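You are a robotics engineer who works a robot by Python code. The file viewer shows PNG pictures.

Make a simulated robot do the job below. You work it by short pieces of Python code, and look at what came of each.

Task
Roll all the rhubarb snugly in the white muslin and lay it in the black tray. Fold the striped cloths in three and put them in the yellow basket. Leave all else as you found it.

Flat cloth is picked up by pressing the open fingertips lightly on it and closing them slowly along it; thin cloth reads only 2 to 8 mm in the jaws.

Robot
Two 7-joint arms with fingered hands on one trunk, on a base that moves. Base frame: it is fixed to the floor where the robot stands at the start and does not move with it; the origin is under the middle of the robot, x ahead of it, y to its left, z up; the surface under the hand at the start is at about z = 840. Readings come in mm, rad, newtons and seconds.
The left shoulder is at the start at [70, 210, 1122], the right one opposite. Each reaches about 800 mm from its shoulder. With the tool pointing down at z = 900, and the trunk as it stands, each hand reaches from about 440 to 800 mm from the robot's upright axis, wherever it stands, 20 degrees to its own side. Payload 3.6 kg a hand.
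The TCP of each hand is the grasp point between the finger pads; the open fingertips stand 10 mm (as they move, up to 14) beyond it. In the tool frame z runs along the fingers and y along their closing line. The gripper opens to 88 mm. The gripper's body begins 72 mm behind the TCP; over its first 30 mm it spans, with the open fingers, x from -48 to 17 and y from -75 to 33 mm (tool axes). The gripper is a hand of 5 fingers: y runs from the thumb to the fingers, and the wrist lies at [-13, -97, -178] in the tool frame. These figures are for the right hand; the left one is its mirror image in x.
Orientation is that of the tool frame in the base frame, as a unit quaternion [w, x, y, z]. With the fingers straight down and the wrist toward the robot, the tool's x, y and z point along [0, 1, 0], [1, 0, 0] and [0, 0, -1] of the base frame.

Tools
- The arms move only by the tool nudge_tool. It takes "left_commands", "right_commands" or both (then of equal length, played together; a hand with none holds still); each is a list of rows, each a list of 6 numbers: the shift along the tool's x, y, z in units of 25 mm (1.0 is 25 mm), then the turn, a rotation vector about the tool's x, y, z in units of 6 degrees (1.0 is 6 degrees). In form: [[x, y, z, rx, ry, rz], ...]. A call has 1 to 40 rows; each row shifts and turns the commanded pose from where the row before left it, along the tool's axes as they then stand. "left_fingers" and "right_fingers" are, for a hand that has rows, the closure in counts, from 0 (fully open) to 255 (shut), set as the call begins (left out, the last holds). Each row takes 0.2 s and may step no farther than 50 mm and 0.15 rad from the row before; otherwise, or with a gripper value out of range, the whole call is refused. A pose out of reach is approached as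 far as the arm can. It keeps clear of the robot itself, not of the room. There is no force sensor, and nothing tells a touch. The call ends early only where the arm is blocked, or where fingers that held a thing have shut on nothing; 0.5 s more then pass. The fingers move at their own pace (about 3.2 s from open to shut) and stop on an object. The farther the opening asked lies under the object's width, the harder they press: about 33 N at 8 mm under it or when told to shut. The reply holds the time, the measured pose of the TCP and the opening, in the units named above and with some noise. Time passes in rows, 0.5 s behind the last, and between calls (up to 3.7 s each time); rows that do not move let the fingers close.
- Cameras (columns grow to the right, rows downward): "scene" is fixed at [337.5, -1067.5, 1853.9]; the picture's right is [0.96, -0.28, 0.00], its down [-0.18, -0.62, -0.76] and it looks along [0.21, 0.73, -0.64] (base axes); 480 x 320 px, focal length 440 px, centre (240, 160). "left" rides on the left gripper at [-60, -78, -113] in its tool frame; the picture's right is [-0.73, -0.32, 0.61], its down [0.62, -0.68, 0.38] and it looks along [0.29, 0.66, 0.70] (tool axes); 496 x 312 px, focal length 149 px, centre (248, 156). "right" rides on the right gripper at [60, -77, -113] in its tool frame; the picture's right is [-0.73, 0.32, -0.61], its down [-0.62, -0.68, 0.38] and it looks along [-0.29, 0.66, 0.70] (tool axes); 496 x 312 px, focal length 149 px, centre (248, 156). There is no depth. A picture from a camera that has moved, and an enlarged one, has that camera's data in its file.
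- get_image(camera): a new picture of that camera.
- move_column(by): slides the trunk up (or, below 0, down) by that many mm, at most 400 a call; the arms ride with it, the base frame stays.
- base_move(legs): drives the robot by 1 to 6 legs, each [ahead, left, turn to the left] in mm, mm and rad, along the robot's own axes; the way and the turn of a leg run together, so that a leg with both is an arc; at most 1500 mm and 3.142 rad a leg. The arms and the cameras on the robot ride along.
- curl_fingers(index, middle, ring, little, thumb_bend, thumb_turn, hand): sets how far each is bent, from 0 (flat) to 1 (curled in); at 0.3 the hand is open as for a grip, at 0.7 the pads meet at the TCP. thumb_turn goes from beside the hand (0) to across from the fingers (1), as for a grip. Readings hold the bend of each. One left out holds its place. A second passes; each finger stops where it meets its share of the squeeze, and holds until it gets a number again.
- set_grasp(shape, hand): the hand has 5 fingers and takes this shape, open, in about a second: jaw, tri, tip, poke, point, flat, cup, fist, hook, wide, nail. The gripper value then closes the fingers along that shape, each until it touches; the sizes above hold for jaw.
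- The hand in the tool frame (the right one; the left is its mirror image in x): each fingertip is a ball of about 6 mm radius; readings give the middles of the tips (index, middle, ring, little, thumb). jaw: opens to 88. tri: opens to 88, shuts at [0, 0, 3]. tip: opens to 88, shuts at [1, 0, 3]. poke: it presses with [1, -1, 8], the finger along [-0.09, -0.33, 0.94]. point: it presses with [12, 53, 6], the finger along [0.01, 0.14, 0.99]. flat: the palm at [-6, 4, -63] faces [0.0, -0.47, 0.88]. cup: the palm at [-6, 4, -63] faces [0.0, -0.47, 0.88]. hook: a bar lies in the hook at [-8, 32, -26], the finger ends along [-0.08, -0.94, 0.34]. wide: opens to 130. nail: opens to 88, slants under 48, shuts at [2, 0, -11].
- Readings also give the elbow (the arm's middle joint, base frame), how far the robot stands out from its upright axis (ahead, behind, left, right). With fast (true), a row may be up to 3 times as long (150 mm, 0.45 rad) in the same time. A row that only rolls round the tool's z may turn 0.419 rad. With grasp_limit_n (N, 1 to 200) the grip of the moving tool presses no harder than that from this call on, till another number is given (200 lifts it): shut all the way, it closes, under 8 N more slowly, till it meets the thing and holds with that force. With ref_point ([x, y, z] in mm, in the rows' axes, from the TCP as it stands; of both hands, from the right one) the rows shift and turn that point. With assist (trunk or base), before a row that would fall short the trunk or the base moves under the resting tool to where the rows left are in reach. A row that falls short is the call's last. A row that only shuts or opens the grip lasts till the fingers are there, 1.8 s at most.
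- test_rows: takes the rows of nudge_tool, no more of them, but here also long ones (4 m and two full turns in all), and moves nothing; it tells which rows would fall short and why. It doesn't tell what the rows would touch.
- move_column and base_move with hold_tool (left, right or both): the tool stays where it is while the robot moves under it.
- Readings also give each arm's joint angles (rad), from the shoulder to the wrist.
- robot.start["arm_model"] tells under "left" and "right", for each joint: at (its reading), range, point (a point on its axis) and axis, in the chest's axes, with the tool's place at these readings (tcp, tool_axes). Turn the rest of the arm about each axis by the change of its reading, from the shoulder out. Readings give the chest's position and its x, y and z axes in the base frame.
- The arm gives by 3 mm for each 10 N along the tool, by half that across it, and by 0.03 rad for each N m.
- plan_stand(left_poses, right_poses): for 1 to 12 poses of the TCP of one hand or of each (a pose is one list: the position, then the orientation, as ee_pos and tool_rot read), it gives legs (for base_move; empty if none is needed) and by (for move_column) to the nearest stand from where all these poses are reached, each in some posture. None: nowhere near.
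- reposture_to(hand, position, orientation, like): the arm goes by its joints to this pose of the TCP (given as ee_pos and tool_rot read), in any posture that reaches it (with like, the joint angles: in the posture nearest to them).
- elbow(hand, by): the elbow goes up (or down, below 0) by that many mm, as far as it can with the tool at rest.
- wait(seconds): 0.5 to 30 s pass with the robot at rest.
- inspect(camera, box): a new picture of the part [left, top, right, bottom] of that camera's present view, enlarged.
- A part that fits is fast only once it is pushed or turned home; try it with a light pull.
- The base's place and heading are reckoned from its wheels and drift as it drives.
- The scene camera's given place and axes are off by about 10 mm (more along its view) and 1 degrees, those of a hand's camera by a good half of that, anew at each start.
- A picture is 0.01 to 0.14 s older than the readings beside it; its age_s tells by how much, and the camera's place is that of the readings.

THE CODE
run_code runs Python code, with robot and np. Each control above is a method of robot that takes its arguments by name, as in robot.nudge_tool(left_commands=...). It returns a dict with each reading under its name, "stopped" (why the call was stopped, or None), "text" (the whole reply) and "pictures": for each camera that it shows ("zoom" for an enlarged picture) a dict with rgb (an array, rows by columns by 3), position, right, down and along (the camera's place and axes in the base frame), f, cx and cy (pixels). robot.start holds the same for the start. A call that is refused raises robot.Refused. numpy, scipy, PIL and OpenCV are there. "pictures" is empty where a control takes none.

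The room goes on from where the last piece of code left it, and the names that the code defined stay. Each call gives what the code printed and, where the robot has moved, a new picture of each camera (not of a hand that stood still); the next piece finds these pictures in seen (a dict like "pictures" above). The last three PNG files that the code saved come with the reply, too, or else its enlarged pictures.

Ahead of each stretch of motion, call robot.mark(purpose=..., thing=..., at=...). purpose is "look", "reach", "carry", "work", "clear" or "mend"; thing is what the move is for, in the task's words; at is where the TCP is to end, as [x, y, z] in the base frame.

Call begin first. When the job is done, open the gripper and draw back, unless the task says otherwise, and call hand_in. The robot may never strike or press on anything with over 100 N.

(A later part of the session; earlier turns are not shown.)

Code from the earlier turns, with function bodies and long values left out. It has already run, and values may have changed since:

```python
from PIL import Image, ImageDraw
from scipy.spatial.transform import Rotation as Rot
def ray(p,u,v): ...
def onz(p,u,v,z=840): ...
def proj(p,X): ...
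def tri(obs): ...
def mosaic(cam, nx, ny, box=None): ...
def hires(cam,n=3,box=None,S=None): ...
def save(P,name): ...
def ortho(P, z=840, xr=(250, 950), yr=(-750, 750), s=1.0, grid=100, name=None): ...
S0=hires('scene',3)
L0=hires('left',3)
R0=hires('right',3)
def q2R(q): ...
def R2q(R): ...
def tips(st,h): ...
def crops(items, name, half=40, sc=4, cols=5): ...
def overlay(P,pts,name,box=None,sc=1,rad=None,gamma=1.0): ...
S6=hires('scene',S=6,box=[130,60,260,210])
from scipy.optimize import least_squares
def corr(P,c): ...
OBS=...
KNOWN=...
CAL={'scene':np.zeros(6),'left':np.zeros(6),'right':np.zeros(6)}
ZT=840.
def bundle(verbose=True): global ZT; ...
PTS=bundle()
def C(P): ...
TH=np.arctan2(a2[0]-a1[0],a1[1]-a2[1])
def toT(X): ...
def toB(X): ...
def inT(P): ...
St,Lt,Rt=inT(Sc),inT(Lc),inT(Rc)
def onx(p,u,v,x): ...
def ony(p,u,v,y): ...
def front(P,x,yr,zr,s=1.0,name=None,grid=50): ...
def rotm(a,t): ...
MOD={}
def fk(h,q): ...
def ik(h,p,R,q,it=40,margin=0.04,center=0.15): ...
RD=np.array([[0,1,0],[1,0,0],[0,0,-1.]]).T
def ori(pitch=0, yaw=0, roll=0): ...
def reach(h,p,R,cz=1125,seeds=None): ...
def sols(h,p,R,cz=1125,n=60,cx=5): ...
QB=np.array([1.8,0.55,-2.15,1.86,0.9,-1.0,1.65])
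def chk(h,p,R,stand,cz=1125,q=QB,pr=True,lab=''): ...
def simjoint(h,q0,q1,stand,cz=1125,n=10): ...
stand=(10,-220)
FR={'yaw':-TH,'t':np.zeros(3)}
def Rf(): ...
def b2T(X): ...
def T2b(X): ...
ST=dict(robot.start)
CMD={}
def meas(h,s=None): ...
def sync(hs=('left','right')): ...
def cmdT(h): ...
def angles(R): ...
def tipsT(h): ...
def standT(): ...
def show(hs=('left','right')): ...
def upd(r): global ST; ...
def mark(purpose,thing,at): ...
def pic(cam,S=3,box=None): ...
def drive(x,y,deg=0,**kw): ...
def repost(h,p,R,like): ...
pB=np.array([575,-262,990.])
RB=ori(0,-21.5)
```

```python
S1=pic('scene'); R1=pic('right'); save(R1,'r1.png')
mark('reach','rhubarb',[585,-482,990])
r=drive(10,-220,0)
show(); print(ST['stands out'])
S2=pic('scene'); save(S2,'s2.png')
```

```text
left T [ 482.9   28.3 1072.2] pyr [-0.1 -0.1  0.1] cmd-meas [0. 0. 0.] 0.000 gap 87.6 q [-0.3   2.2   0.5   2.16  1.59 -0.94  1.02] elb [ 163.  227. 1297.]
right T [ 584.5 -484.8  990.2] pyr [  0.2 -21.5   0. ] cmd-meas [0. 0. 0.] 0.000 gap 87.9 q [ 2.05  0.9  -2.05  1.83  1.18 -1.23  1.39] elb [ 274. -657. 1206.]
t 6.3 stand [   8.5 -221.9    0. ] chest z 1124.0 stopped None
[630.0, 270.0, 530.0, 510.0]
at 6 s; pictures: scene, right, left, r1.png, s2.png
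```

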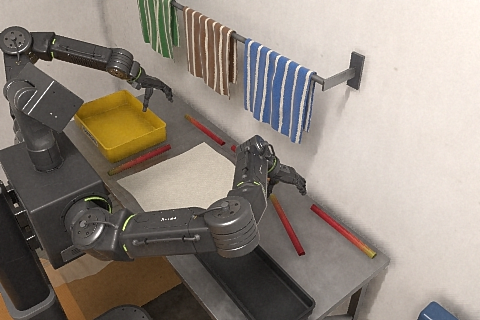

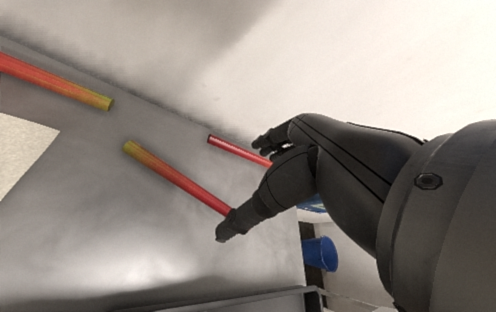

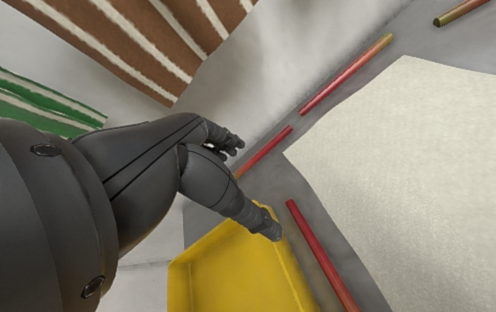

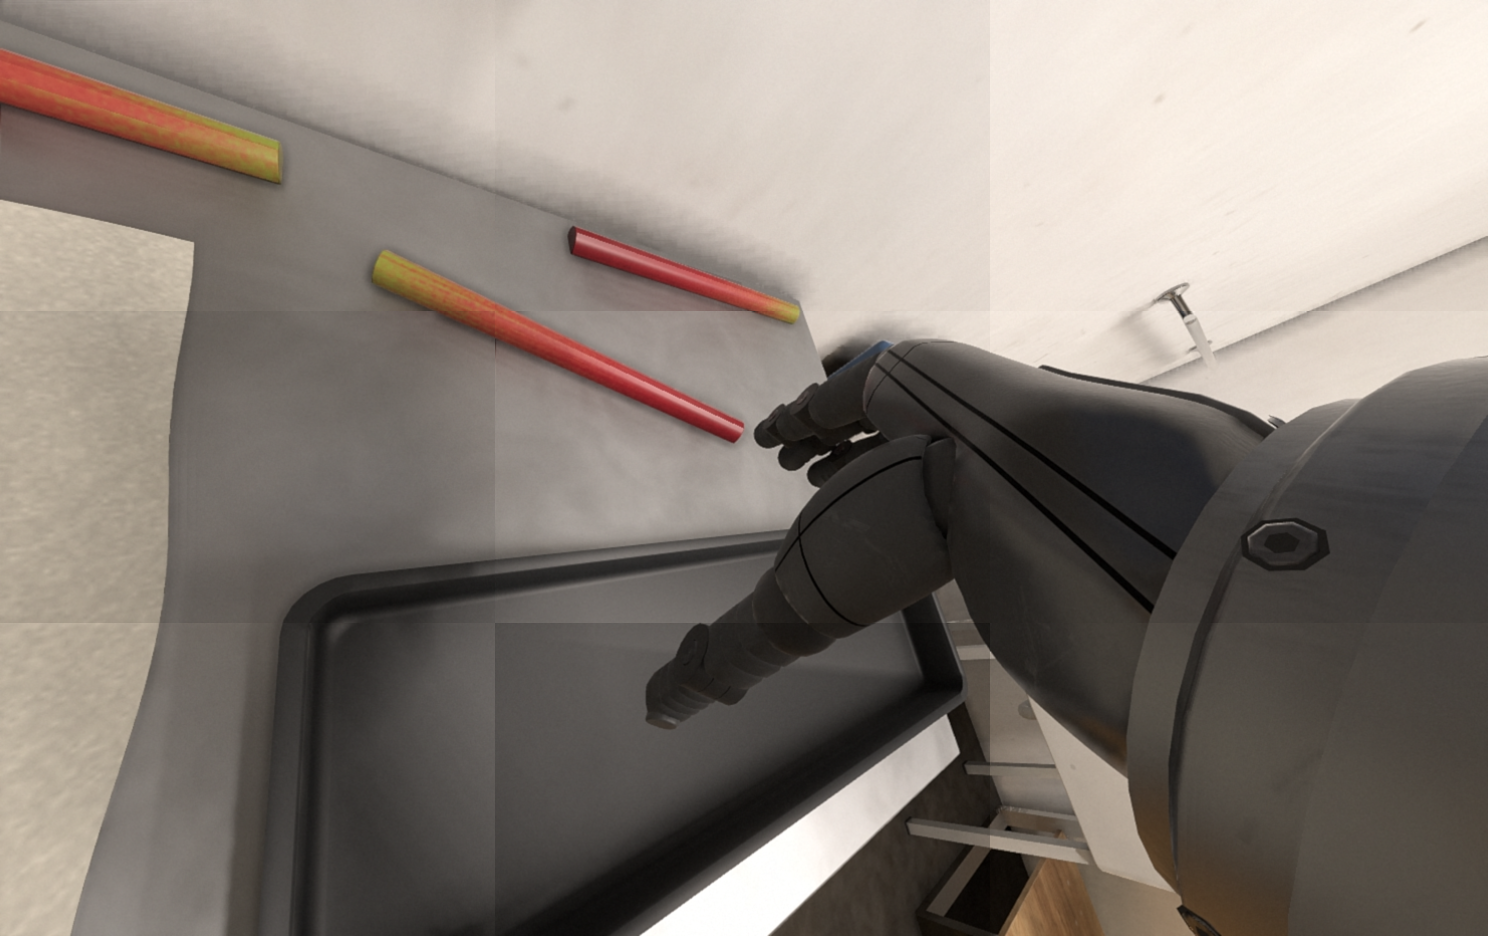

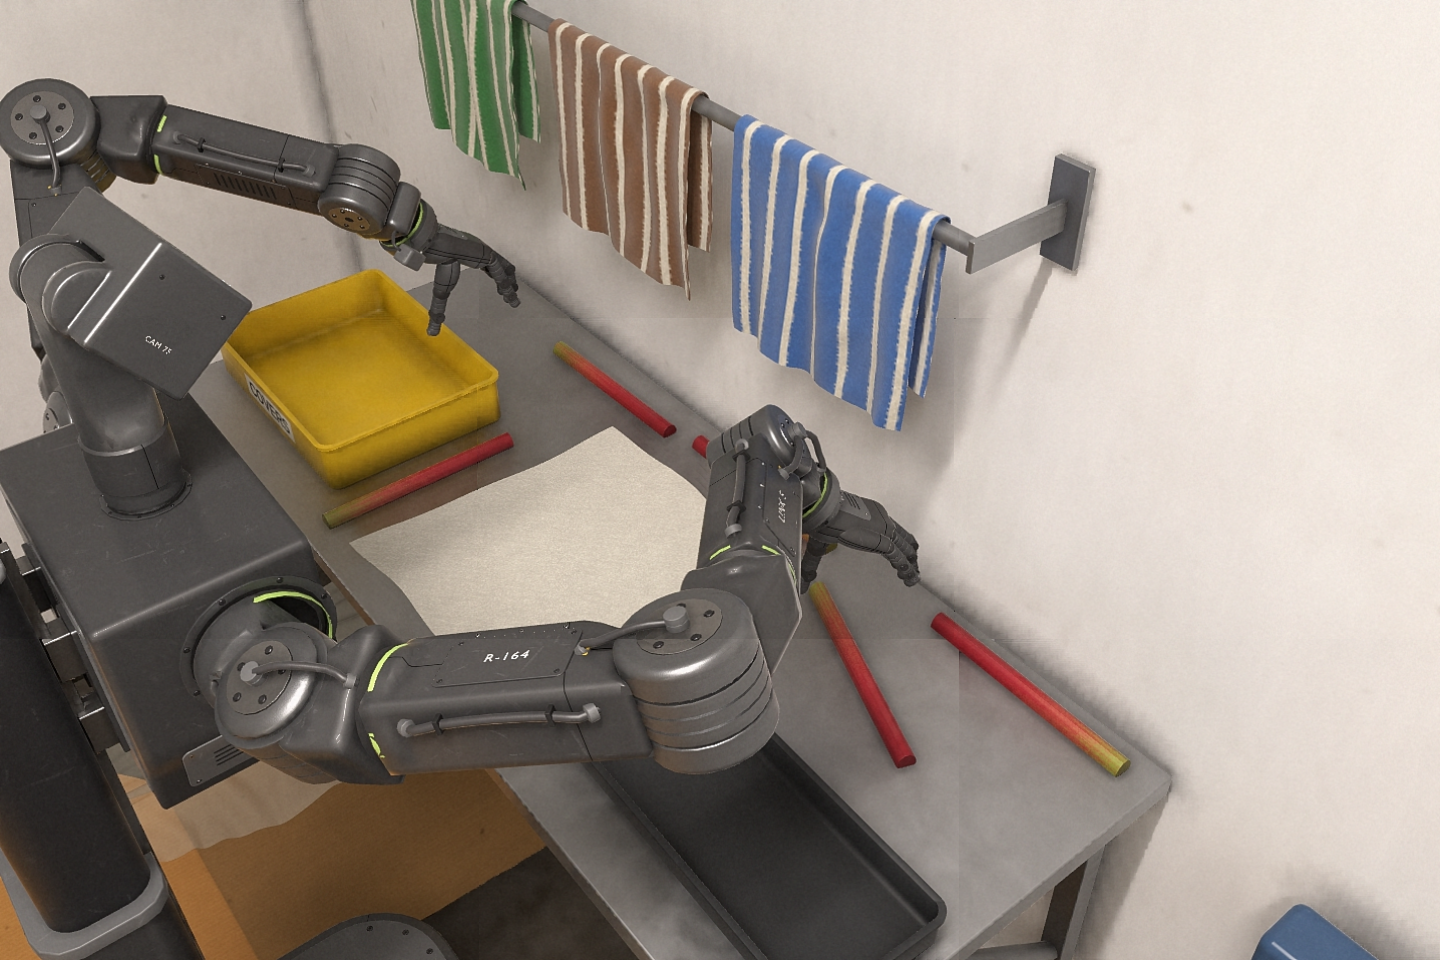

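```python
L2=pic('left'); R2=pic('right')
mark('reach','rhubarb',[610,80,985])
r=repost('left',[610,80,985],ori(0),[2.06,0.99,-2.09,1.72,1.36,-0.95,0.82])
show()
L3=pic('left'); S3=pic('scene')
LM={n:toT(X) for n,X in PTS.items()}
LM['mNL']=onz(S2,349,543,841.5); LM['s5r']=onz(Lt,949,647,848); LM['s4y']=onz(St,1123,768,848); LM['s1y']=onz(St,561,348,848); LM['s5y']=onz(St,327,521,848)
items=[]
for nm,P in [('R1',R1),('L2',L2),('R2',R2),('L3',L3)]:
    for n in ['mFR','mFL','s3y','s4r','s2y','s1r','s3r','s5r']:
        u,v=proj(P,LM[n])
        if 10<u<1478 and 10<v<926 and (LM[n]-P['position'])@P['along']>0: items.append((P,u,v,nm+' '+n)); print(nm,n,round(u,1),round(v,1))
crops(items,'a.png',half=30,sc=4,cols=6)
```

```text
left T [610.2  79.6 984.9] pyr [-0.3  0.2  0.1] cmd-meas [0. 0. 0.] 0.000 gap 87.6 q [ 1.98  1.01 -2.    1.67  1.34 -0.97  0.76] elb [ 255.  234. 1184.]
right T [ 584.9 -484.3  990.4] pyr [  0.2 -21.5   0. ] cmd-meas [-0.3 -0.5 -0.2] 0.000 gap 87.9 q [ 2.05  0.9  -2.05  1.84  1.18 -1.23  1.39] elb [ 273. -658. 1207.]
t 10.8 stand [   8.6 -222.1    0. ] chest z 1124.8 stopped None
R1 mFR 189.0 237.6
R1 s3y 376.5 262.0
R1 s4r 571.4 237.2
R1 s2y 272.8 158.1
R1 s3r 736.7 430.4
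L2 mFR 1209.4 166.2
L2 mFL 846.6 458.7
L2 s3y 1308.9 70.1
L2 s2y 1167.2 111.8
L2 s1r 872.0 381.7
L2 s5r 863.8 606.2
R2 mFR 173.9 388.9
R2 s3y 376.5 431.8
R2 s4r 624.3 413.2
R2 s2y 323.1 312.1
R2 s3r 747.8 678.9
L3 mFL 958.2 492.1
L3 s1r 997.0 366.3
L3 s5r 1029.9 780.5
at 11 s; pictures: scene, left, a.png
```

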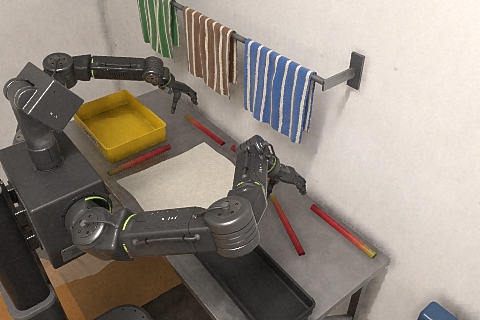

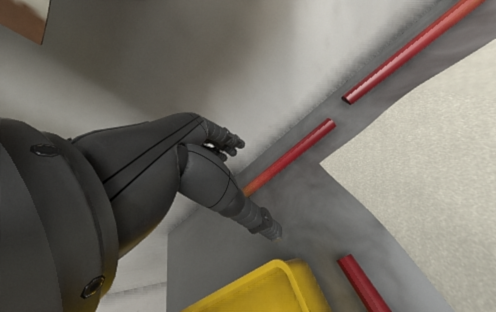

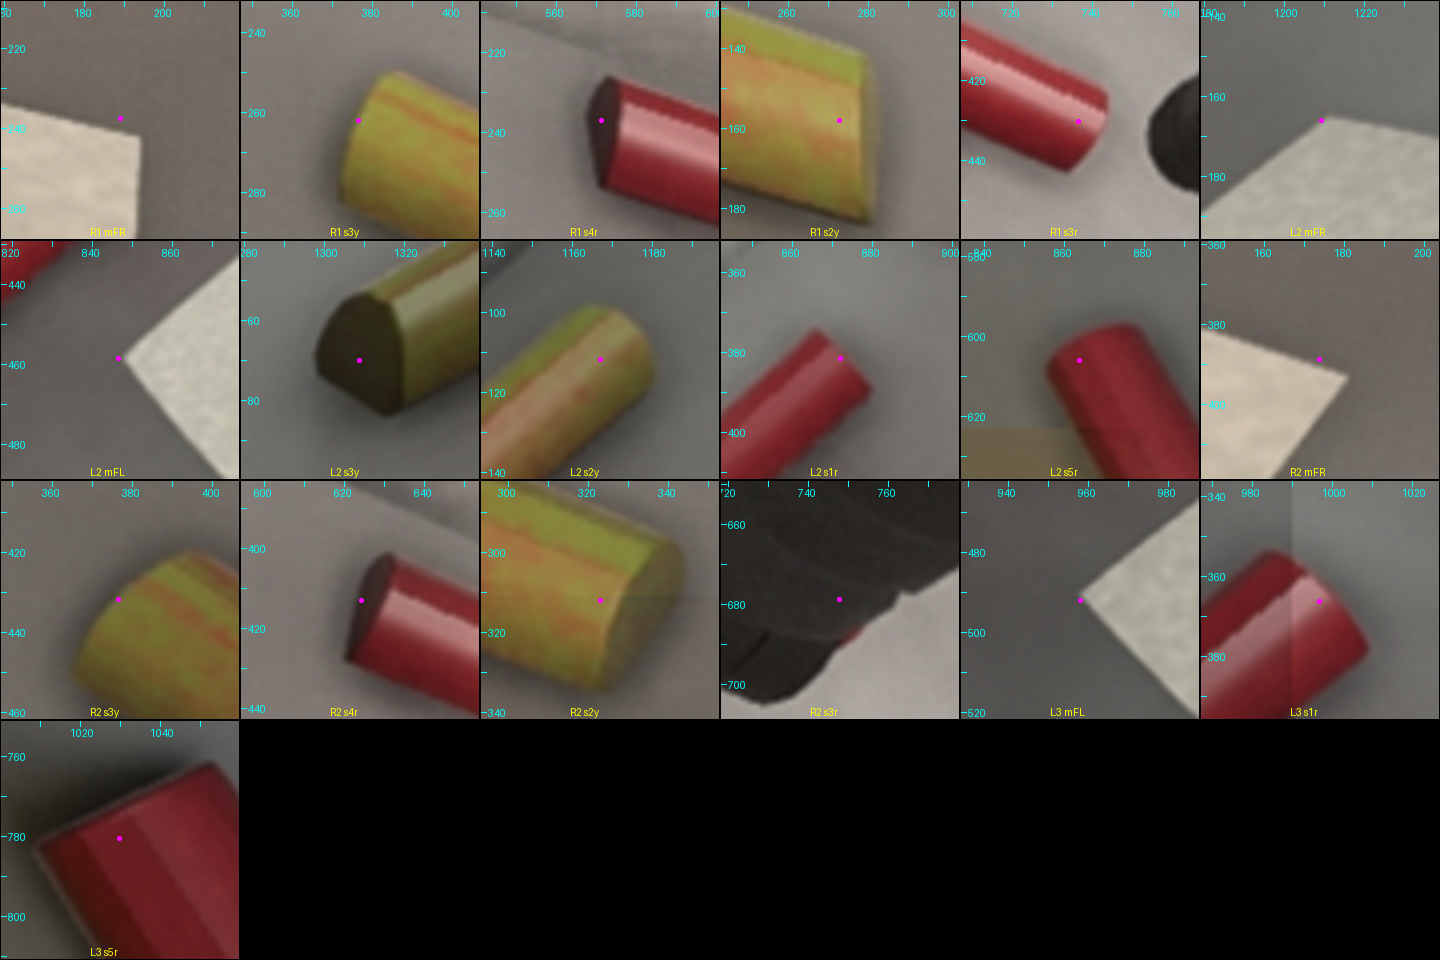

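```python
def tipsP(P,h): 
    s=P['st']; f=P['FR']; return tips(s,h)@Rot.from_euler('z',f['yaw']).as_matrix().T+f['t']
items=[]
for nm,P,h,ks in [('S1',S1,'right',[4,2]),('S2',S2,'left',[4,0]),('S2',S2,'right',[4,2]),('S3',S3,'left',[4,0])]:
    for k in ks:
        u,v=proj(P,tipsP(P,h)[k]); Q=dict(P); Q['rgb']=(255*(P['rgb']/255.)**0.6).astype(np.uint8); items.append((Q,u,v,f'{nm} {h} {k}')); print(nm,h,k,round(u,1),round(v,1))
crops(items,'a.png',half=30,sc=6,cols=4)
```

```text
S1 right 4 657.8 623.3
S1 right 2 766.0 646.4
S2 left 4 434.2 329.6
S2 left 0 514.9 302.4
S2 right 4 802.1 589.0
S2 right 2 910.9 582.5
S3 left 4 518.4 336.4
S3 left 0 589.2 311.5
at 11 s; pictures: a.png
```

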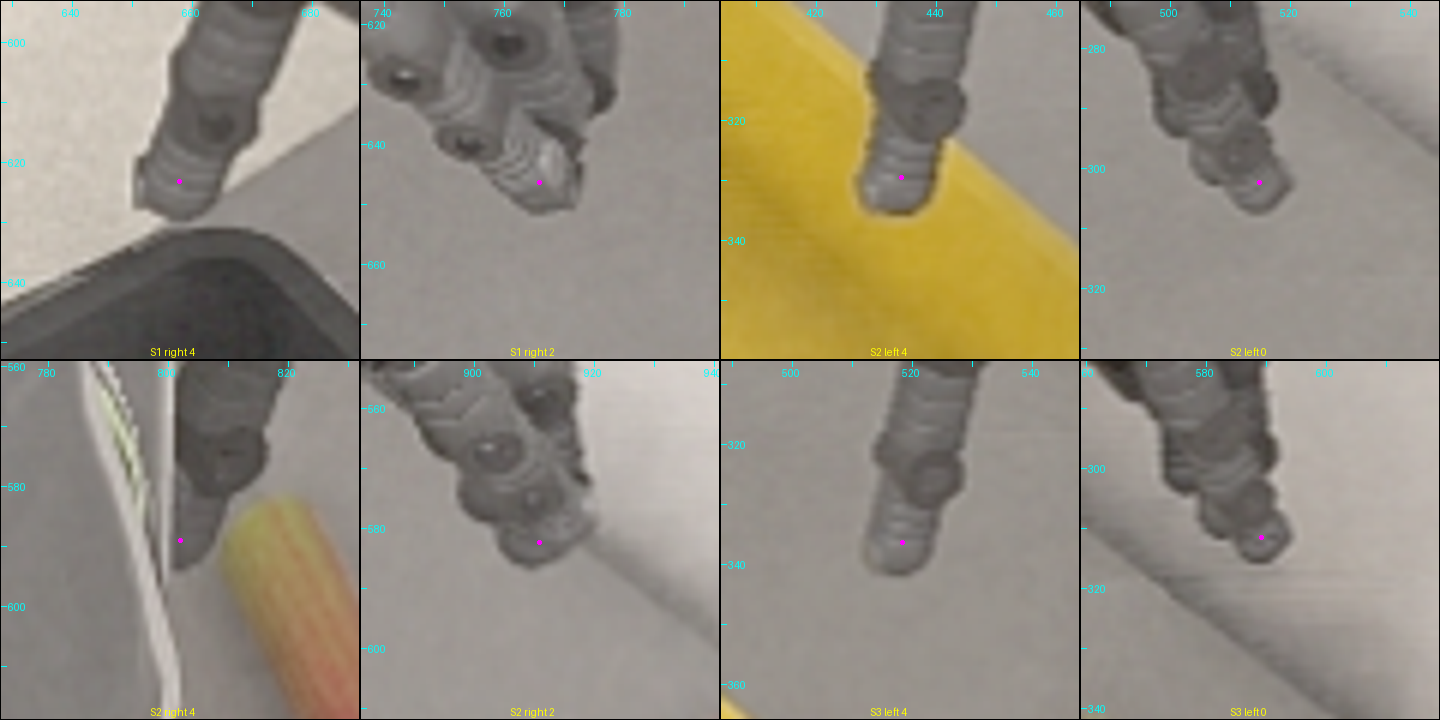

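```python
for P in [S0,S6,L0,R0,R1['raw']]: P['sid']=0
for P in [L2,R2,L3]: P['raw']['sid']=1
OBS['mFR'][1].extend([(R1['raw'],194,242.3),(L2['raw'],1210,165),(R2['raw'],181,393.3)])
OBS['mFL'][1].extend([(L2['raw'],848,458.7),(L3['raw'],957.7,490.7)])
OBS['s3y'][1].extend([(R1['raw'],381,267),(L2['raw'],1309,69),(R2['raw'],383,438)])
OBS['s4r'][1].extend([(R1['raw'],572,240),(R2['raw'],626,415)])
OBS['s2y'][1].extend([(R1['raw'],279,162),(L2['raw'],1168,112),(R2['raw'],333,315)])
OBS['s3r'][1].extend([(R1['raw'],737,433)])
OBS['s1r'][1].extend([(L2['raw'],872,382),(L3['raw'],997,366)])
KN2=[(S1['raw'],658,624,tips(S1['st'],'right')[4],1.2,0),(S1['raw'],766,646,tips(S1['st'],'right')[2],1.2,0),
(S2['raw'],434,330,tips(S2['st'],'left')[4],1.2,1),(S2['raw'],515,302.4,tips(S2['st'],'left')[0],1.2,1),(S2['raw'],909.7,581.5,tips(S2['st'],'right')[2],1.2,1),
(S3['raw'],518,336.5,tips(S3['st'],'left')[4],1.2,1),(S3['raw'],589,311,tips(S3['st'],'left')[0],1.2,1)]
def bundle2():
    names=list(OBS); X0=[PTS[n] for n in names]
    x0=np.concatenate([CAL['scene'],CAL['left'],CAL['right'],[ZT],np.zeros(3)]+X0)
    def res(x):
        c={'scene':x[0:6],'left':x[6:12],'right':x[12:18]}; zt=x[18]; d=x[19:22]; r=[]
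        Rd=Rot.from_euler('z',d[2]).as_matrix(); td=np.array([d[0],d[1],0]); cache={}
        def CC(P):
            if id(P) not in cache:
                Q=corr(P,c[P['cam']])
                if P['cam']!='scene' and P.get('sid',0)==1:
                    Q['position']=Rd@Q['position']+td
                    for k in ['right','down','along']: Q[k]=Rd@Q[k]
                cache[id(P)]=Q
            return cache[id(P)]
        for i,n in enumerate(names):
            X=x[22+3*i:25+3*i]; h,ob,s=OBS[n]
            for P,u,v in ob: r+=list((proj(CC(P),X)-[u,v])/(s*(1 if P['cam']=='scene' else 1.4)))
            if h is not None: r.append((X[2]-zt-h)/1.0)
        for P,u,v,X,s in KNOWN: r+=list((proj(CC(P),X)-[u,v])/s)
        for P,u,v,X,s,sid in KN2: r+=list((proj(CC(P),Rd@X+td if sid else X)-[u,v])/s)
        r+=list(c['scene']/[10,10,20,.017,.017,.017])+list(c['left']/[4,4,6,.01,.01,.01])+list(c['right']/[4,4,6,.01,.01,.01])+[(zt-840)/5]+list(d/[4,4,.008])
        return np.array(r)
    s=least_squares(res,x0,x_scale='jac'); x=s.x; cov=np.linalg.inv(s.jac.T@s.jac)
    print('cost',s.cost,len(s.fun),'ZT',x[18],cov[18,18]**.5,'drift',x[19:22],np.sqrt(np.diag(cov)[19:22]))
    for k,i in [('scene',0),('left',6),('right',12)]: print(k,x[i:i+3].round(1),np.degrees(x[i+3:i+6]).round(2))
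    for i,n in enumerate(names): print(n,toT(x[22+3*i:25+3*i]).round(1))
    return x,names
xx,names=bundle2()
```

```text
cost 14.516207344355605 152 ZT 838.9830603506515 1.2287434277139992 drift [-0.45614859  0.84163107 -0.00052777] [0.59801944 1.58908137 0.00227507]
scene [ 6.2 -3.  -8.3] [0.53 0.22 0.98]
left [-1.3  5.4  6. ] [-0.38 -0.01  0.76]
right [0.6 1.  1.6] [-0.88 -0.11  0.06]
mFR [ 645.  -301.7  840.7]
mFL [647.2  21.7 840.5]
mNR [ 282.4 -291.4  840.3]
blue [ 642.2 -476.3 1131.8]
tFL [747.4 485.3 839. ]
s2y [ 704.8 -328.5  846.7]
s1r [692.  -39.7 846.9]
s2r [707.9 -80.1 847. ]
s3y [ 649.4 -369.4  847. ]
s3r [ 558.  -600.1  847. ]
s4r [ 716.9 -485.9  847.1]
at 11 s; pictures: none, as the robot has not moved
```

```python
CAL['scene'],CAL['left'],CAL['right']=xx[0:6],xx[6:12],xx[12:18]; ZT=839.5
for i,n in enumerate(names): LM[n]=toT(xx[22+3*i:25+3*i])
def recal(Q):
    P=Q['raw']; N=C(P)
    if P['cam']=='scene': N=inT(N)
    else:
        Rz=Rot.from_euler('z',Q['FR']['yaw']).as_matrix(); N['position']=Rz@N['position']+Q['FR']['t']
        for k in ['right','down','along']: N[k]=Rz@N[k]
    N['raw']=P;N['st']=Q['st'];N['FR']=Q['FR']; return N
St,Lt,Rt=inT(C(S0)),inT(C(L0)),inT(C(R0)); S2=recal(S2)
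LM['mNL']=onz(S2,349,543,841); LM['s5r']=onz(Lt,949,647,847); LM['s4y']=onz(St,1123,768,847); LM['s1y']=onz(St,561,348,847); LM['s5y']=onz(St,327,521,847)
print({k:v.round(0) for k,v in LM.items()})
from scipy.spatial.transform import Slerp
def path(h,wps,start=None,smooth=2.0,n=None,wmax=0.135):
    # wps: (p,R,v) in the table frame, v in mm per row; ('hold',rows) pauses. Returns one pose per row.
    p0,R0_=start or cmdT(h); T=[0];Pp=[np.array(p0,float)];Rr=[R0_]
    for w in wps:
        if isinstance(w[0],str): T.append(T[-1]+w[1]);Pp.append(Pp[-1]);Rr.append(Rr[-1]);continue
        p=np.array(w[0],float);R=Rr[-1] if w[1] is None else w[1];v=w[2] if len(w)>2 else 42
        d=max(np.linalg.norm(p-Pp[-1])/v,np.linalg.norm(Rot.from_matrix(Rr[-1].T@R).as_rotvec())/(w[3] if len(w)>3 else wmax),1e-3)
        T.append(T[-1]+d);Pp.append(p);Rr.append(R)
    T=np.array(T);Pp=np.array(Pp);sl=Slerp(T,Rot.from_matrix(np.array(Rr)))
    tot=T[-1]+smooth; N=int(np.ceil(tot-1e-6)); N=max(N,n or 0); out=[]
    for k in range(1,N+1):
        t=tot*k/N; ts=np.clip(np.linspace(t-smooth,t,9),0,T[-1])
        out.append((np.array([np.interp(ts,T,Pp[:,i]).mean() for i in range(3)]),sl(ts).mean().as_matrix()))
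    return out
def torows(h,poses):
    p,R=CMD[h]; rows=[]
    for pT,RT_ in poses:
        pb,Rb=T2b(pT),Rf().T@RT_
        rows.append([float(x) for x in list(R.T@(pb-p)/25)+list(np.degrees(Rot.from_matrix(R.T@Rb).as_rotvec())/6)]); p,R=pb,Rb
    return rows,(p,R)
def cnt(gap): return int(round(np.clip(255*(1-gap/88.),0,255)))
def pad(L,R):
    n=max(len(L or []),len(R or []))
    return [None if X is None else X+[X[-1]]*(n-len(X)) for X in (L,R)]
def test(L=None,R=None):
    L,R=pad(L,R); kw={}
    if L: kw['left_commands']=torows('left',L)[0]
    if R: kw['right_commands']=torows('right',R)[0]
    r=robot.test_rows(**kw); print('TEST',len(L or R),'rows:',r['text'][:900]); return r
def go(L=None,R=None,lg=None,rg=None,quiet=False,**kw):
    L,R=pad(L,R); n=len(L or R); first=True
    for a in range(0,n,40):
        k=dict(kw); ends={}
        for h,X,g in (('left',L,lg),('right',R,rg)):
            if X:
                k[h+'_commands'],ends[h]=torows(h,X[a:a+40])
                if g is not None and first: k[h+'_fingers']=cnt(g)
        r=upd(robot.nudge_tool(**k)); first=False
        CMD.update(ends)
        if r.get('stopped'):
            print(r['text'][:600]); sync(list(ends)); break
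    if not quiet: show([h for h,X in (('left',L),('right',R)) if X])
    return r
def hold(h,n): return [cmdT(h)]*n
c1=(LM['s1r']+LM['s1y'])/2; c3=(LM['s3y']+LM['s3r'])/2
yaw1=np.degrees(np.arctan2(LM['s1r'][0]-LM['s1y'][0],LM['s1y'][1]-LM['s1r'][1])); yaw3=np.degrees(np.arctan2(LM['s3r'][0]-LM['s3y'][0],LM['s3y'][1]-LM['s3r'][1]))
print(c1,yaw1,c3,yaw3)
L=path('left',[([c1[0]-8,c1[1]-3,905],ori(2,yaw1),25),([c1[0],c1[1]-3,880],None,15)],n=9)
R=path('right',[([c3[0],c3[1]+3,905],ori(0,yaw3),25),([c3[0]+1,c3[1]+3,880],None,15)],n=9)
test(L,R)
```

```text
{'mFR': array([ 645., -302.,  841.]), 'mFL': array([647.,  22., 841.]), 'mNR': array([ 282., -291.,  840.]), 'blue': array([ 642., -476., 1132.]), 'tFL': array([747., 485., 839.]), 's2y': array([ 705., -328.,  847.]), 's1r': array([692., -40., 847.]), 's2r': array([708., -80., 847.]), 's3y': array([ 649., -369.,  847.]), 's3r': array([ 558., -600.,  847.]), 's4r': array([ 717., -486.,  847.]), 'mNL': array([284.,  30., 841.]), 's5r': array([526.,  76., 847.]), 's4y': array([ 715., -734.,  847.]), 's1y': array([689., 206., 847.]), 's5y': array([279.,  74., 847.])}
[690.37946535  82.96299787 846.95217925] 0.744282888207907 [ 603.72217811 -484.7911535   846.98937976] -21.61358842449112
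TEST 9 rows: every row is in reach
left fingertips at the last pose, as now bent (base frame): [[663.0, 337.0, 880.0], [659.0, 350.0, 879.0], [653.0, 363.0, 882.0], [646.0, 375.0, 898.0], [569.0, 305.0, 877.0]]
right fingertips at the last pose, as now bent (base frame): [[787.0, -227.0, 878.0], [788.0, -241.0, 876.0], [788.0, -255.0, 879.0], [786.0, -268.0, 895.0], [688.0, -232.0, 878.0]]
at 11 s; pictures: scene
```

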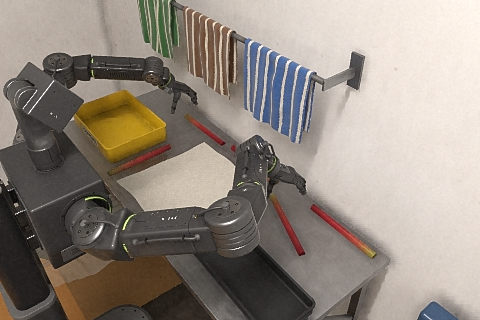

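```python
mark('reach','rhubarb',[c1[0],c1[1]-3,854])
go(L,R,lg=42,rg=42)
print(ST['left_fingertips'],ST['right_fingertips'],ST['left_bend'])
print(tipsT('left').round(1),tipsT('right').round(1))
S4=pic('scene',S=6,box=[150,70,330,240]); save(S4,'a.png')
Lp=pic('left'); Rp=pic('right')
def line(a,b,n=12): return [a+(b-a)*t for t in np.linspace(0,1,n)]
a=overlay(Lp,line(LM['s1r'],LM['s1y']),None,sc=0.5); b=overlay(Rp,line(LM['s3r'],LM['s3y']),None,sc=0.5)
def side(*ims,name='b.png'):
    o=Image.new('RGB',(sum(i.width for i in ims),max(i.height for i in ims))); x=0
    for i in ims: o.paste(i,(x,0)); x+=i.width
    o.save(name)
side(a,b)
```

```text
left T [690.6  80.4 880.3] pyr [ 2.4  0.5 -0.2] cmd-meas [-0.2 -0.4 -0.3] 0.009 gap 41.6 q [ 1.7   0.78 -2.03  1.26  1.33 -0.66  0.71] elb [ 318.  184. 1137.]
right T [ 605.2 -482.8  879.4] pyr [  0.2 -21.5   0. ] cmd-meas [-0.4  1.   0.6] 0.004 gap 41.9 q [ 1.83  0.82 -2.12  1.73  0.98 -1.05  1.53] elb [ 303. -641. 1161.]
t 13.9 stand [   8.6 -222.1    0. ] chest z 1122.4 stopped None
[[-4.6, 27.0, 3.2], [9.0, 27.0, 2.7], [23.7, 27.7, -0.2], [35.9, 29.3, -9.9], [0.4, -27.7, 2.9]] [[5.2, 27.2, 5.2], [-8.4, 26.9, 3.9], [-23.0, 28.0, 0.2], [-36.8, 27.9, -10.3], [0.1, -27.9, 2.1]] [0.51, 0.51, 0.51, 0.51, 0.52, 1.0]
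[[717.7  76.  878.2]
 [717.6  89.6 878.7]
 [718.1 104.3 881.6]
 [719.2 116.5 891.3]
 [663.   80.5 876.3]] [[ 632.4 -487.9  874.3]
 [ 627.1 -500.4  875.6]
 [ 622.8 -514.4  879.3]
 [ 617.6 -527.2  889.8]
 [ 579.2 -472.5  877.2]]
at 14 s; pictures: scene, right, left, a.png, b.png
```

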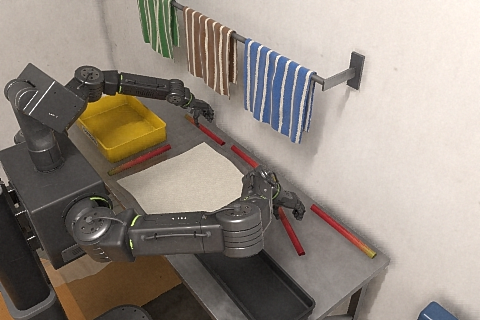

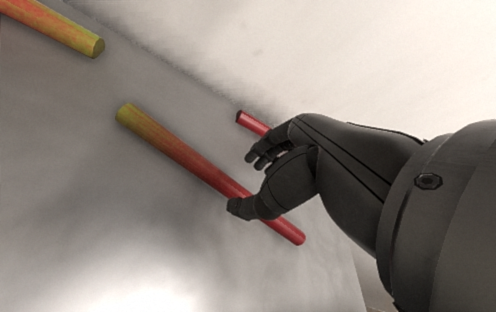

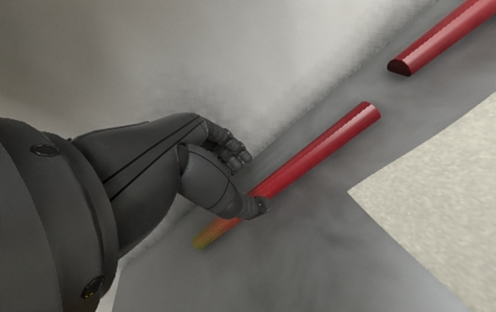

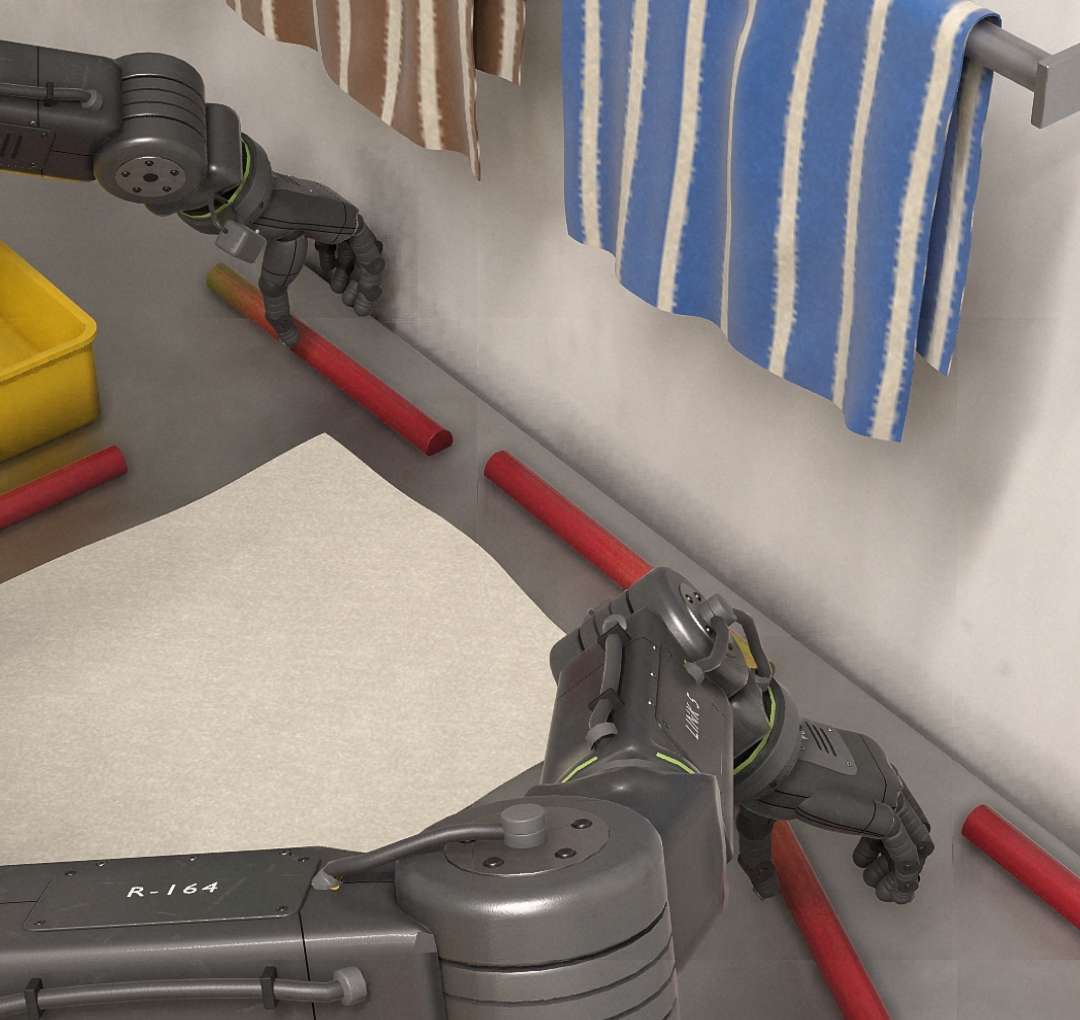

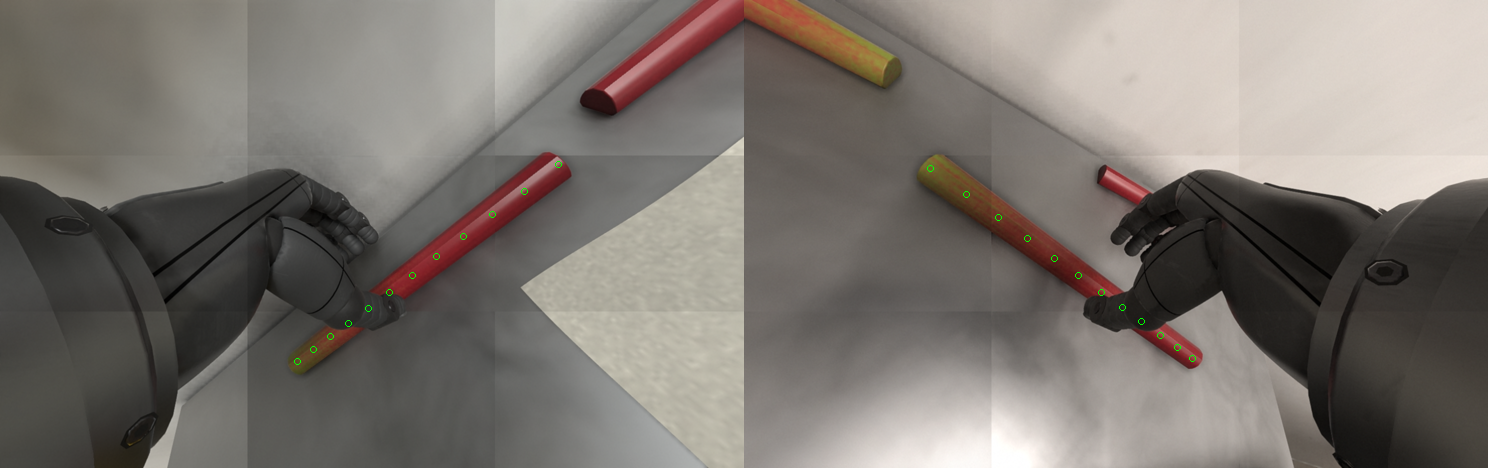

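```python
L=path('left',[([c1[0],c1[1]-4,849.5],ori(0,yaw1),14)],smooth=1)
R=path('right',[([c3[0],c3[1]+4,851.5],ori(0,yaw3),14)],smooth=1)
go(L,R,quiet=True)
go(hold('left',1),hold('right',1),lg=0,rg=0,grasp_limit_n=10)
print(tipsT('left').round(1),tipsT('right').round(1))
Lp=pic('left',S=4,box=[170,90,330,260]); Rp=pic('right',S=4,box=[166,90,326,260])
def bright(P,g=0.6): return Image.fromarray((255*(P['rgb']/255.)**g).astype(np.uint8))
side(bright(Lp),bright(Rp))
```

```text
left T [690.9  78.9 850.5] pyr [0.3 0.4 0.1] cmd-meas [-0.5  0.1 -1. ] 0.009 gap 15.0 q [ 1.63  0.74 -2.02  1.19  1.35 -0.65  0.68] elb [ 327.  174. 1122.]
right T [ 603.6 -481.5  851.5] pyr [  0.1 -21.5   0.1] cmd-meas [ 0.1  0.8 -0. ] 0.003 gap 11.7 q [ 1.76  0.81 -2.13  1.71  0.92 -1.02  1.58] elb [ 308. -638. 1147.]
t 17.2 stand [   8.6 -222.1    0. ] chest z 1122.4 stopped None
[[702.2  74.6 847.4]
 [702.1  88.1 848.3]
 [700.6 102.8 849.7]
 [698.4 115.1 860.7]
 [674.3  78.4 849.1]] [[ 613.7 -479.8  846.9]
 [ 609.1 -493.2  848.6]
 [ 604.  -506.5  850.8]
 [ 596.7 -518.   861.5]
 [ 588.2 -475.6  849.7]]
at 17 s; pictures: scene, right, left, b.png
```

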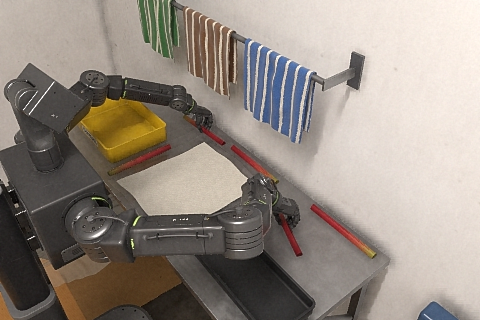

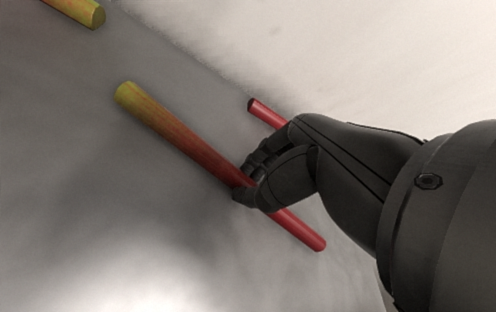

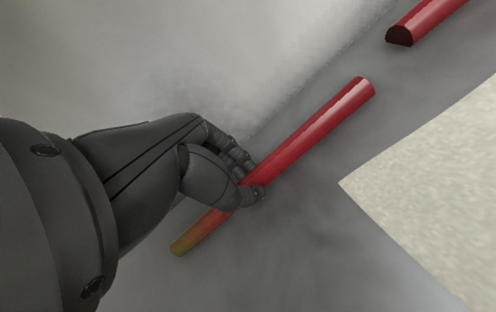

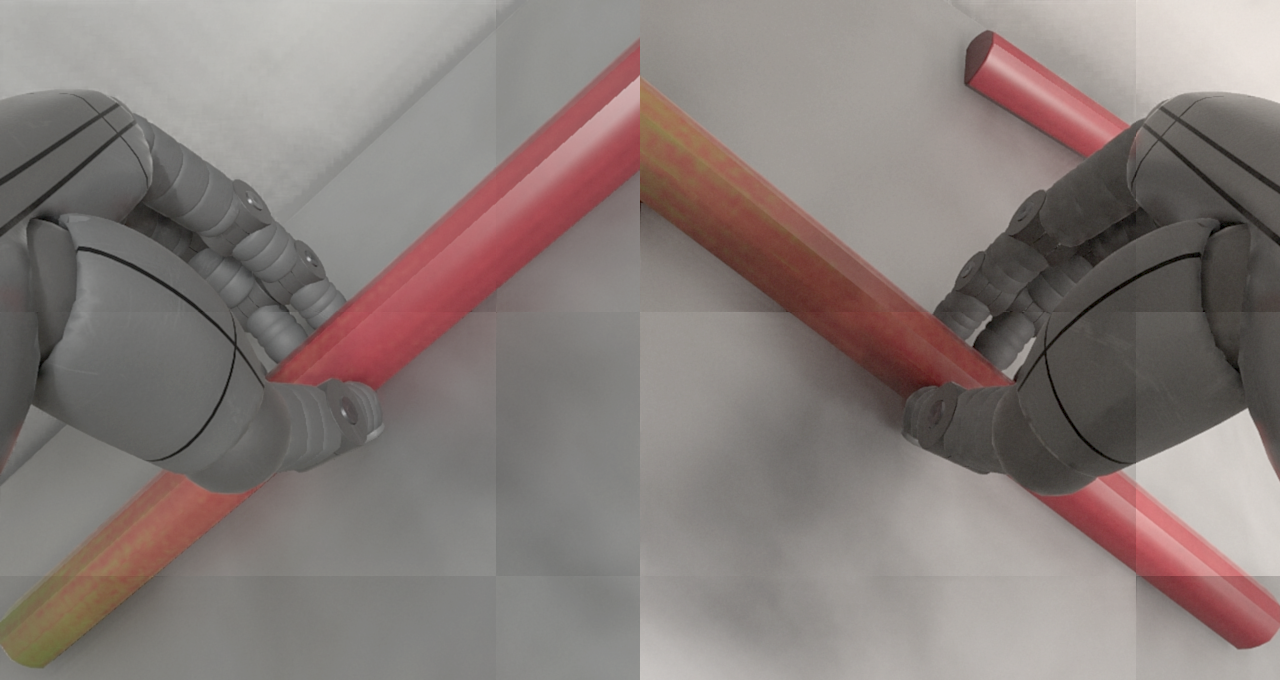

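```python
S5=pic('scene',S=6,box=[150,100,330,270])
o=bright(S5,0.8); o.save('a.png')
Lp=pic('left'); Rp=pic('right')
ortho(Lp,847,(620,760),(-120,240),s=3,grid=20,name='b.png'); ortho(Rp,847,(520,760),(-640,-300),s=3,grid=20,name='c.png')
print(ST['left_bend'],ST['right_bend'])
```

```text
[0.65, 0.65, 0.66, 0.7, 0.6, 1.0] [0.66, 0.67, 0.67, 0.7, 0.61, 1.0]
at 17 s; pictures: a.png, b.png, c.png
```

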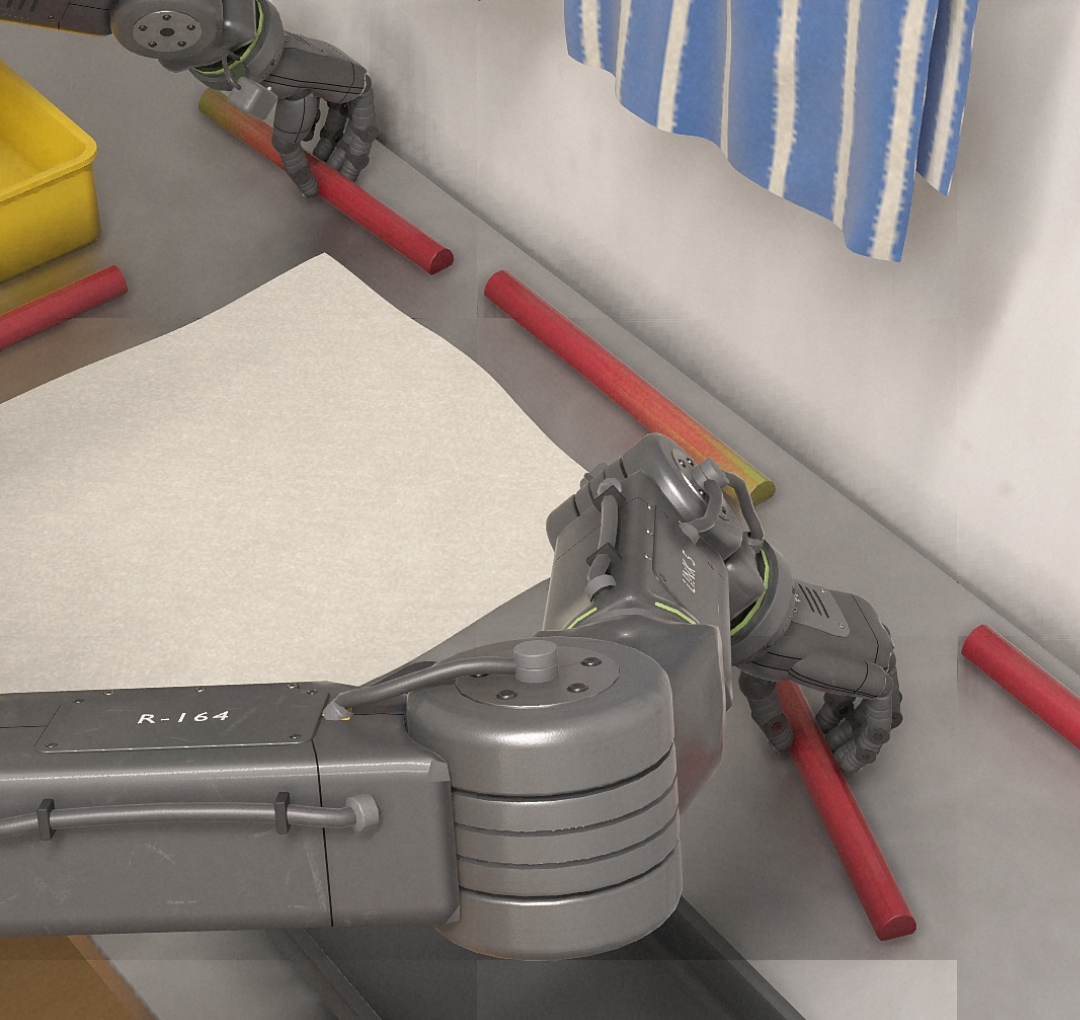

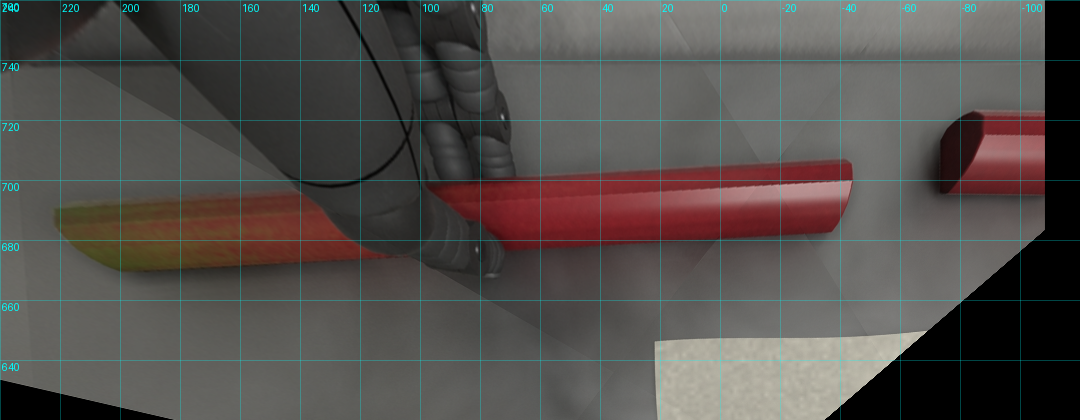

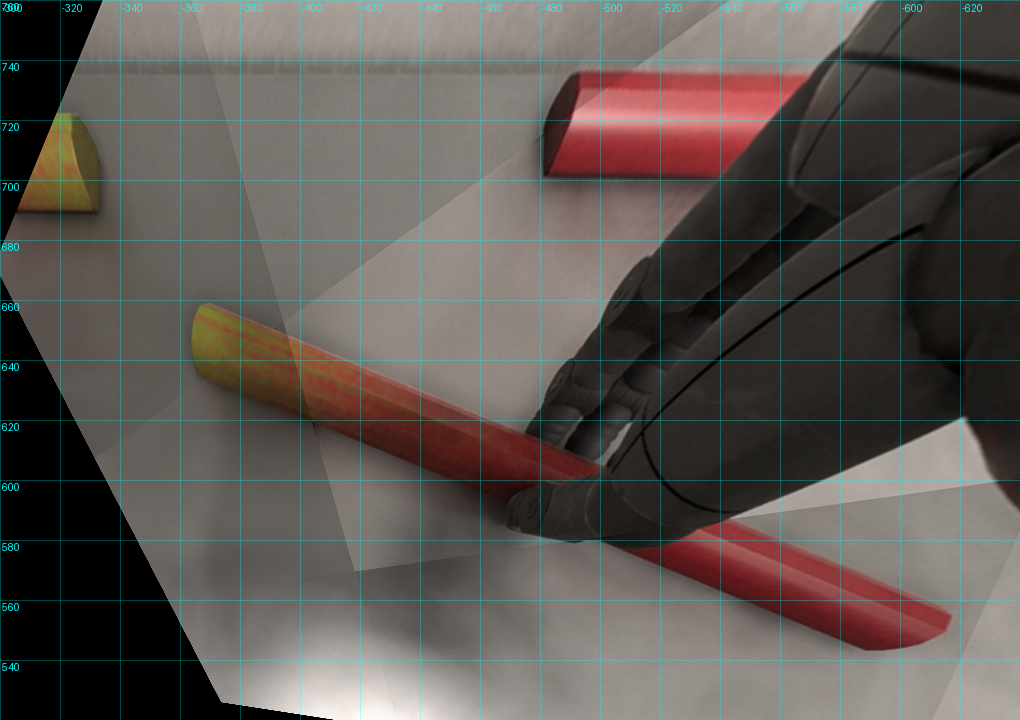

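```python
pl,Rl=cmdT('left'); pr,Rr=cmdT('right')
L=path('left',[(pl+[-3,0,22],None,12),([640,40,905],None,35),([440,-130,900],ori(0,-3.6),42),([421,-139,875],None,20),([421,-139,853.5],None,10)])
R=path('right',[(pr+[0,0,22],None,12),([580,-470,915],None,20),([500,-425,935],ori(-12,0),14)],n=len(L))
test(L,R)
mark('carry','rhubarb',[421,-139,853.5])
go(L,R)
```

```text
TEST 16 rows: every row is in reach
left fingertips at the last pose, as now bent (base frame): [[454.0, 21.0, 850.0], [451.0, 35.0, 850.0], [445.0, 49.0, 852.0], [439.0, 59.0, 863.0], [427.0, 17.0, 851.0]]
right fingertips at the last pose, as now bent (base frame): [[626.0, -209.0, 929.0], [632.0, -222.0, 929.0], [637.0, -235.0, 932.0], [642.0, -247.0, 943.0], [605.0, -222.0, 936.0]]
left T [ 420.7 -138.4  852.8] pyr [ 0.4 -3.6 -0.3] cmd-meas [ 0.3 -0.6  0.7] 0.008 gap 13.8 q [ 1.78  0.6  -2.17  2.37  0.66 -1.29  1.96] elb [ 345.  141. 1161.]
right T [ 500.4 -425.8  934.4] pyr [-12.   -0.1   0.2] cmd-meas [-0.4  0.8  0.6] 0.005 gap 11.0 q [ 1.99  0.95 -2.06  2.05  1.31 -1.13  1.17] elb [ 268. -668. 1190.]
t 21.7 stand [   8.6 -222.1    0. ] chest z 1124.3 stopped None
at 22 s; pictures: scene, right, left
```

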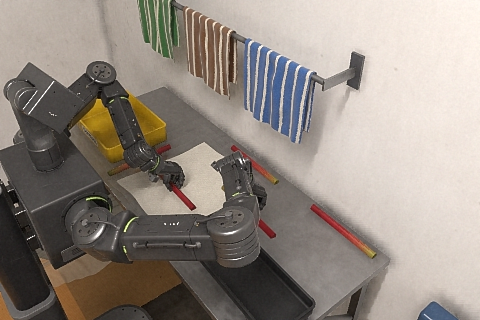

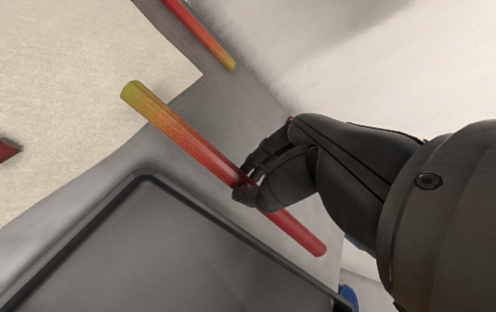

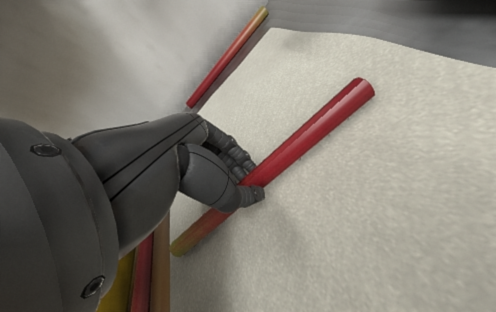

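```python
c2=(LM['s2r']+LM['s2y'])/2; yaw2=np.degrees(np.arctan2(LM['s2y'][0]-LM['s2r'][0],LM['s2r'][1]-LM['s2y'][1])); print(c2,yaw2)
pl,Rl=cmdT('left')
mark('clear','rhubarb',pl+[0,0,30])
go(hold('left',1),lg=36,quiet=True)
L=path('left',[(pl+[0,0,30],None,18),([470,-150,905],None,35),([680,-206,905],ori(3,yaw2),42),([c2[0]-2,c2[1]-3,878],None,18)])
test(L)
mark('reach','rhubarb',[c2[0]-2,c2[1]-3,851])
go(L)
Lp=pic('left'); ortho(Lp,847,(620,780),(-360,-60),s=3,grid=20,name='b.png')
S5=pic('scene',S=6,box=[110,110,300,240]); save(S5,'a.png')
ortho(S5,848,(260,680),(-340,100),s=2,grid=20,name='c.png')
print(tipsT('left').round(1))
```

```text
[ 706.33645326 -204.28084341  846.89404944] -0.7193891116421051
TEST 13 rows: every row is in reach
left fingertips at the last pose, as now bent (base frame): [[755.0, 64.0, 876.0], [750.0, 78.0, 877.0], [745.0, 90.0, 879.0], [741.0, 102.0, 890.0], [708.0, 51.0, 874.0]]
left T [ 703.4 -208.3  878.5] pyr [ 3.2 -1.1 -0.2] cmd-meas [ 1.   1.1 -0.5] 0.008 gap 34.3 q [ 1.65  0.12 -2.01  1.04  1.19 -0.85  1.19] elb [ 388.   -2. 1134.]
t 26.2 stand [   8.6 -222.1    0. ] chest z 1124.0 stopped None
[[ 727.5 -213.3  875.1]
 [ 727.5 -197.7  877.3]
 [ 728.2 -185.6  879. ]
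 [ 729.5 -173.   889.7]
 [ 678.6 -208.1  874. ]]
at 26 s; pictures: scene, left, b.png, a.png, c.png
```

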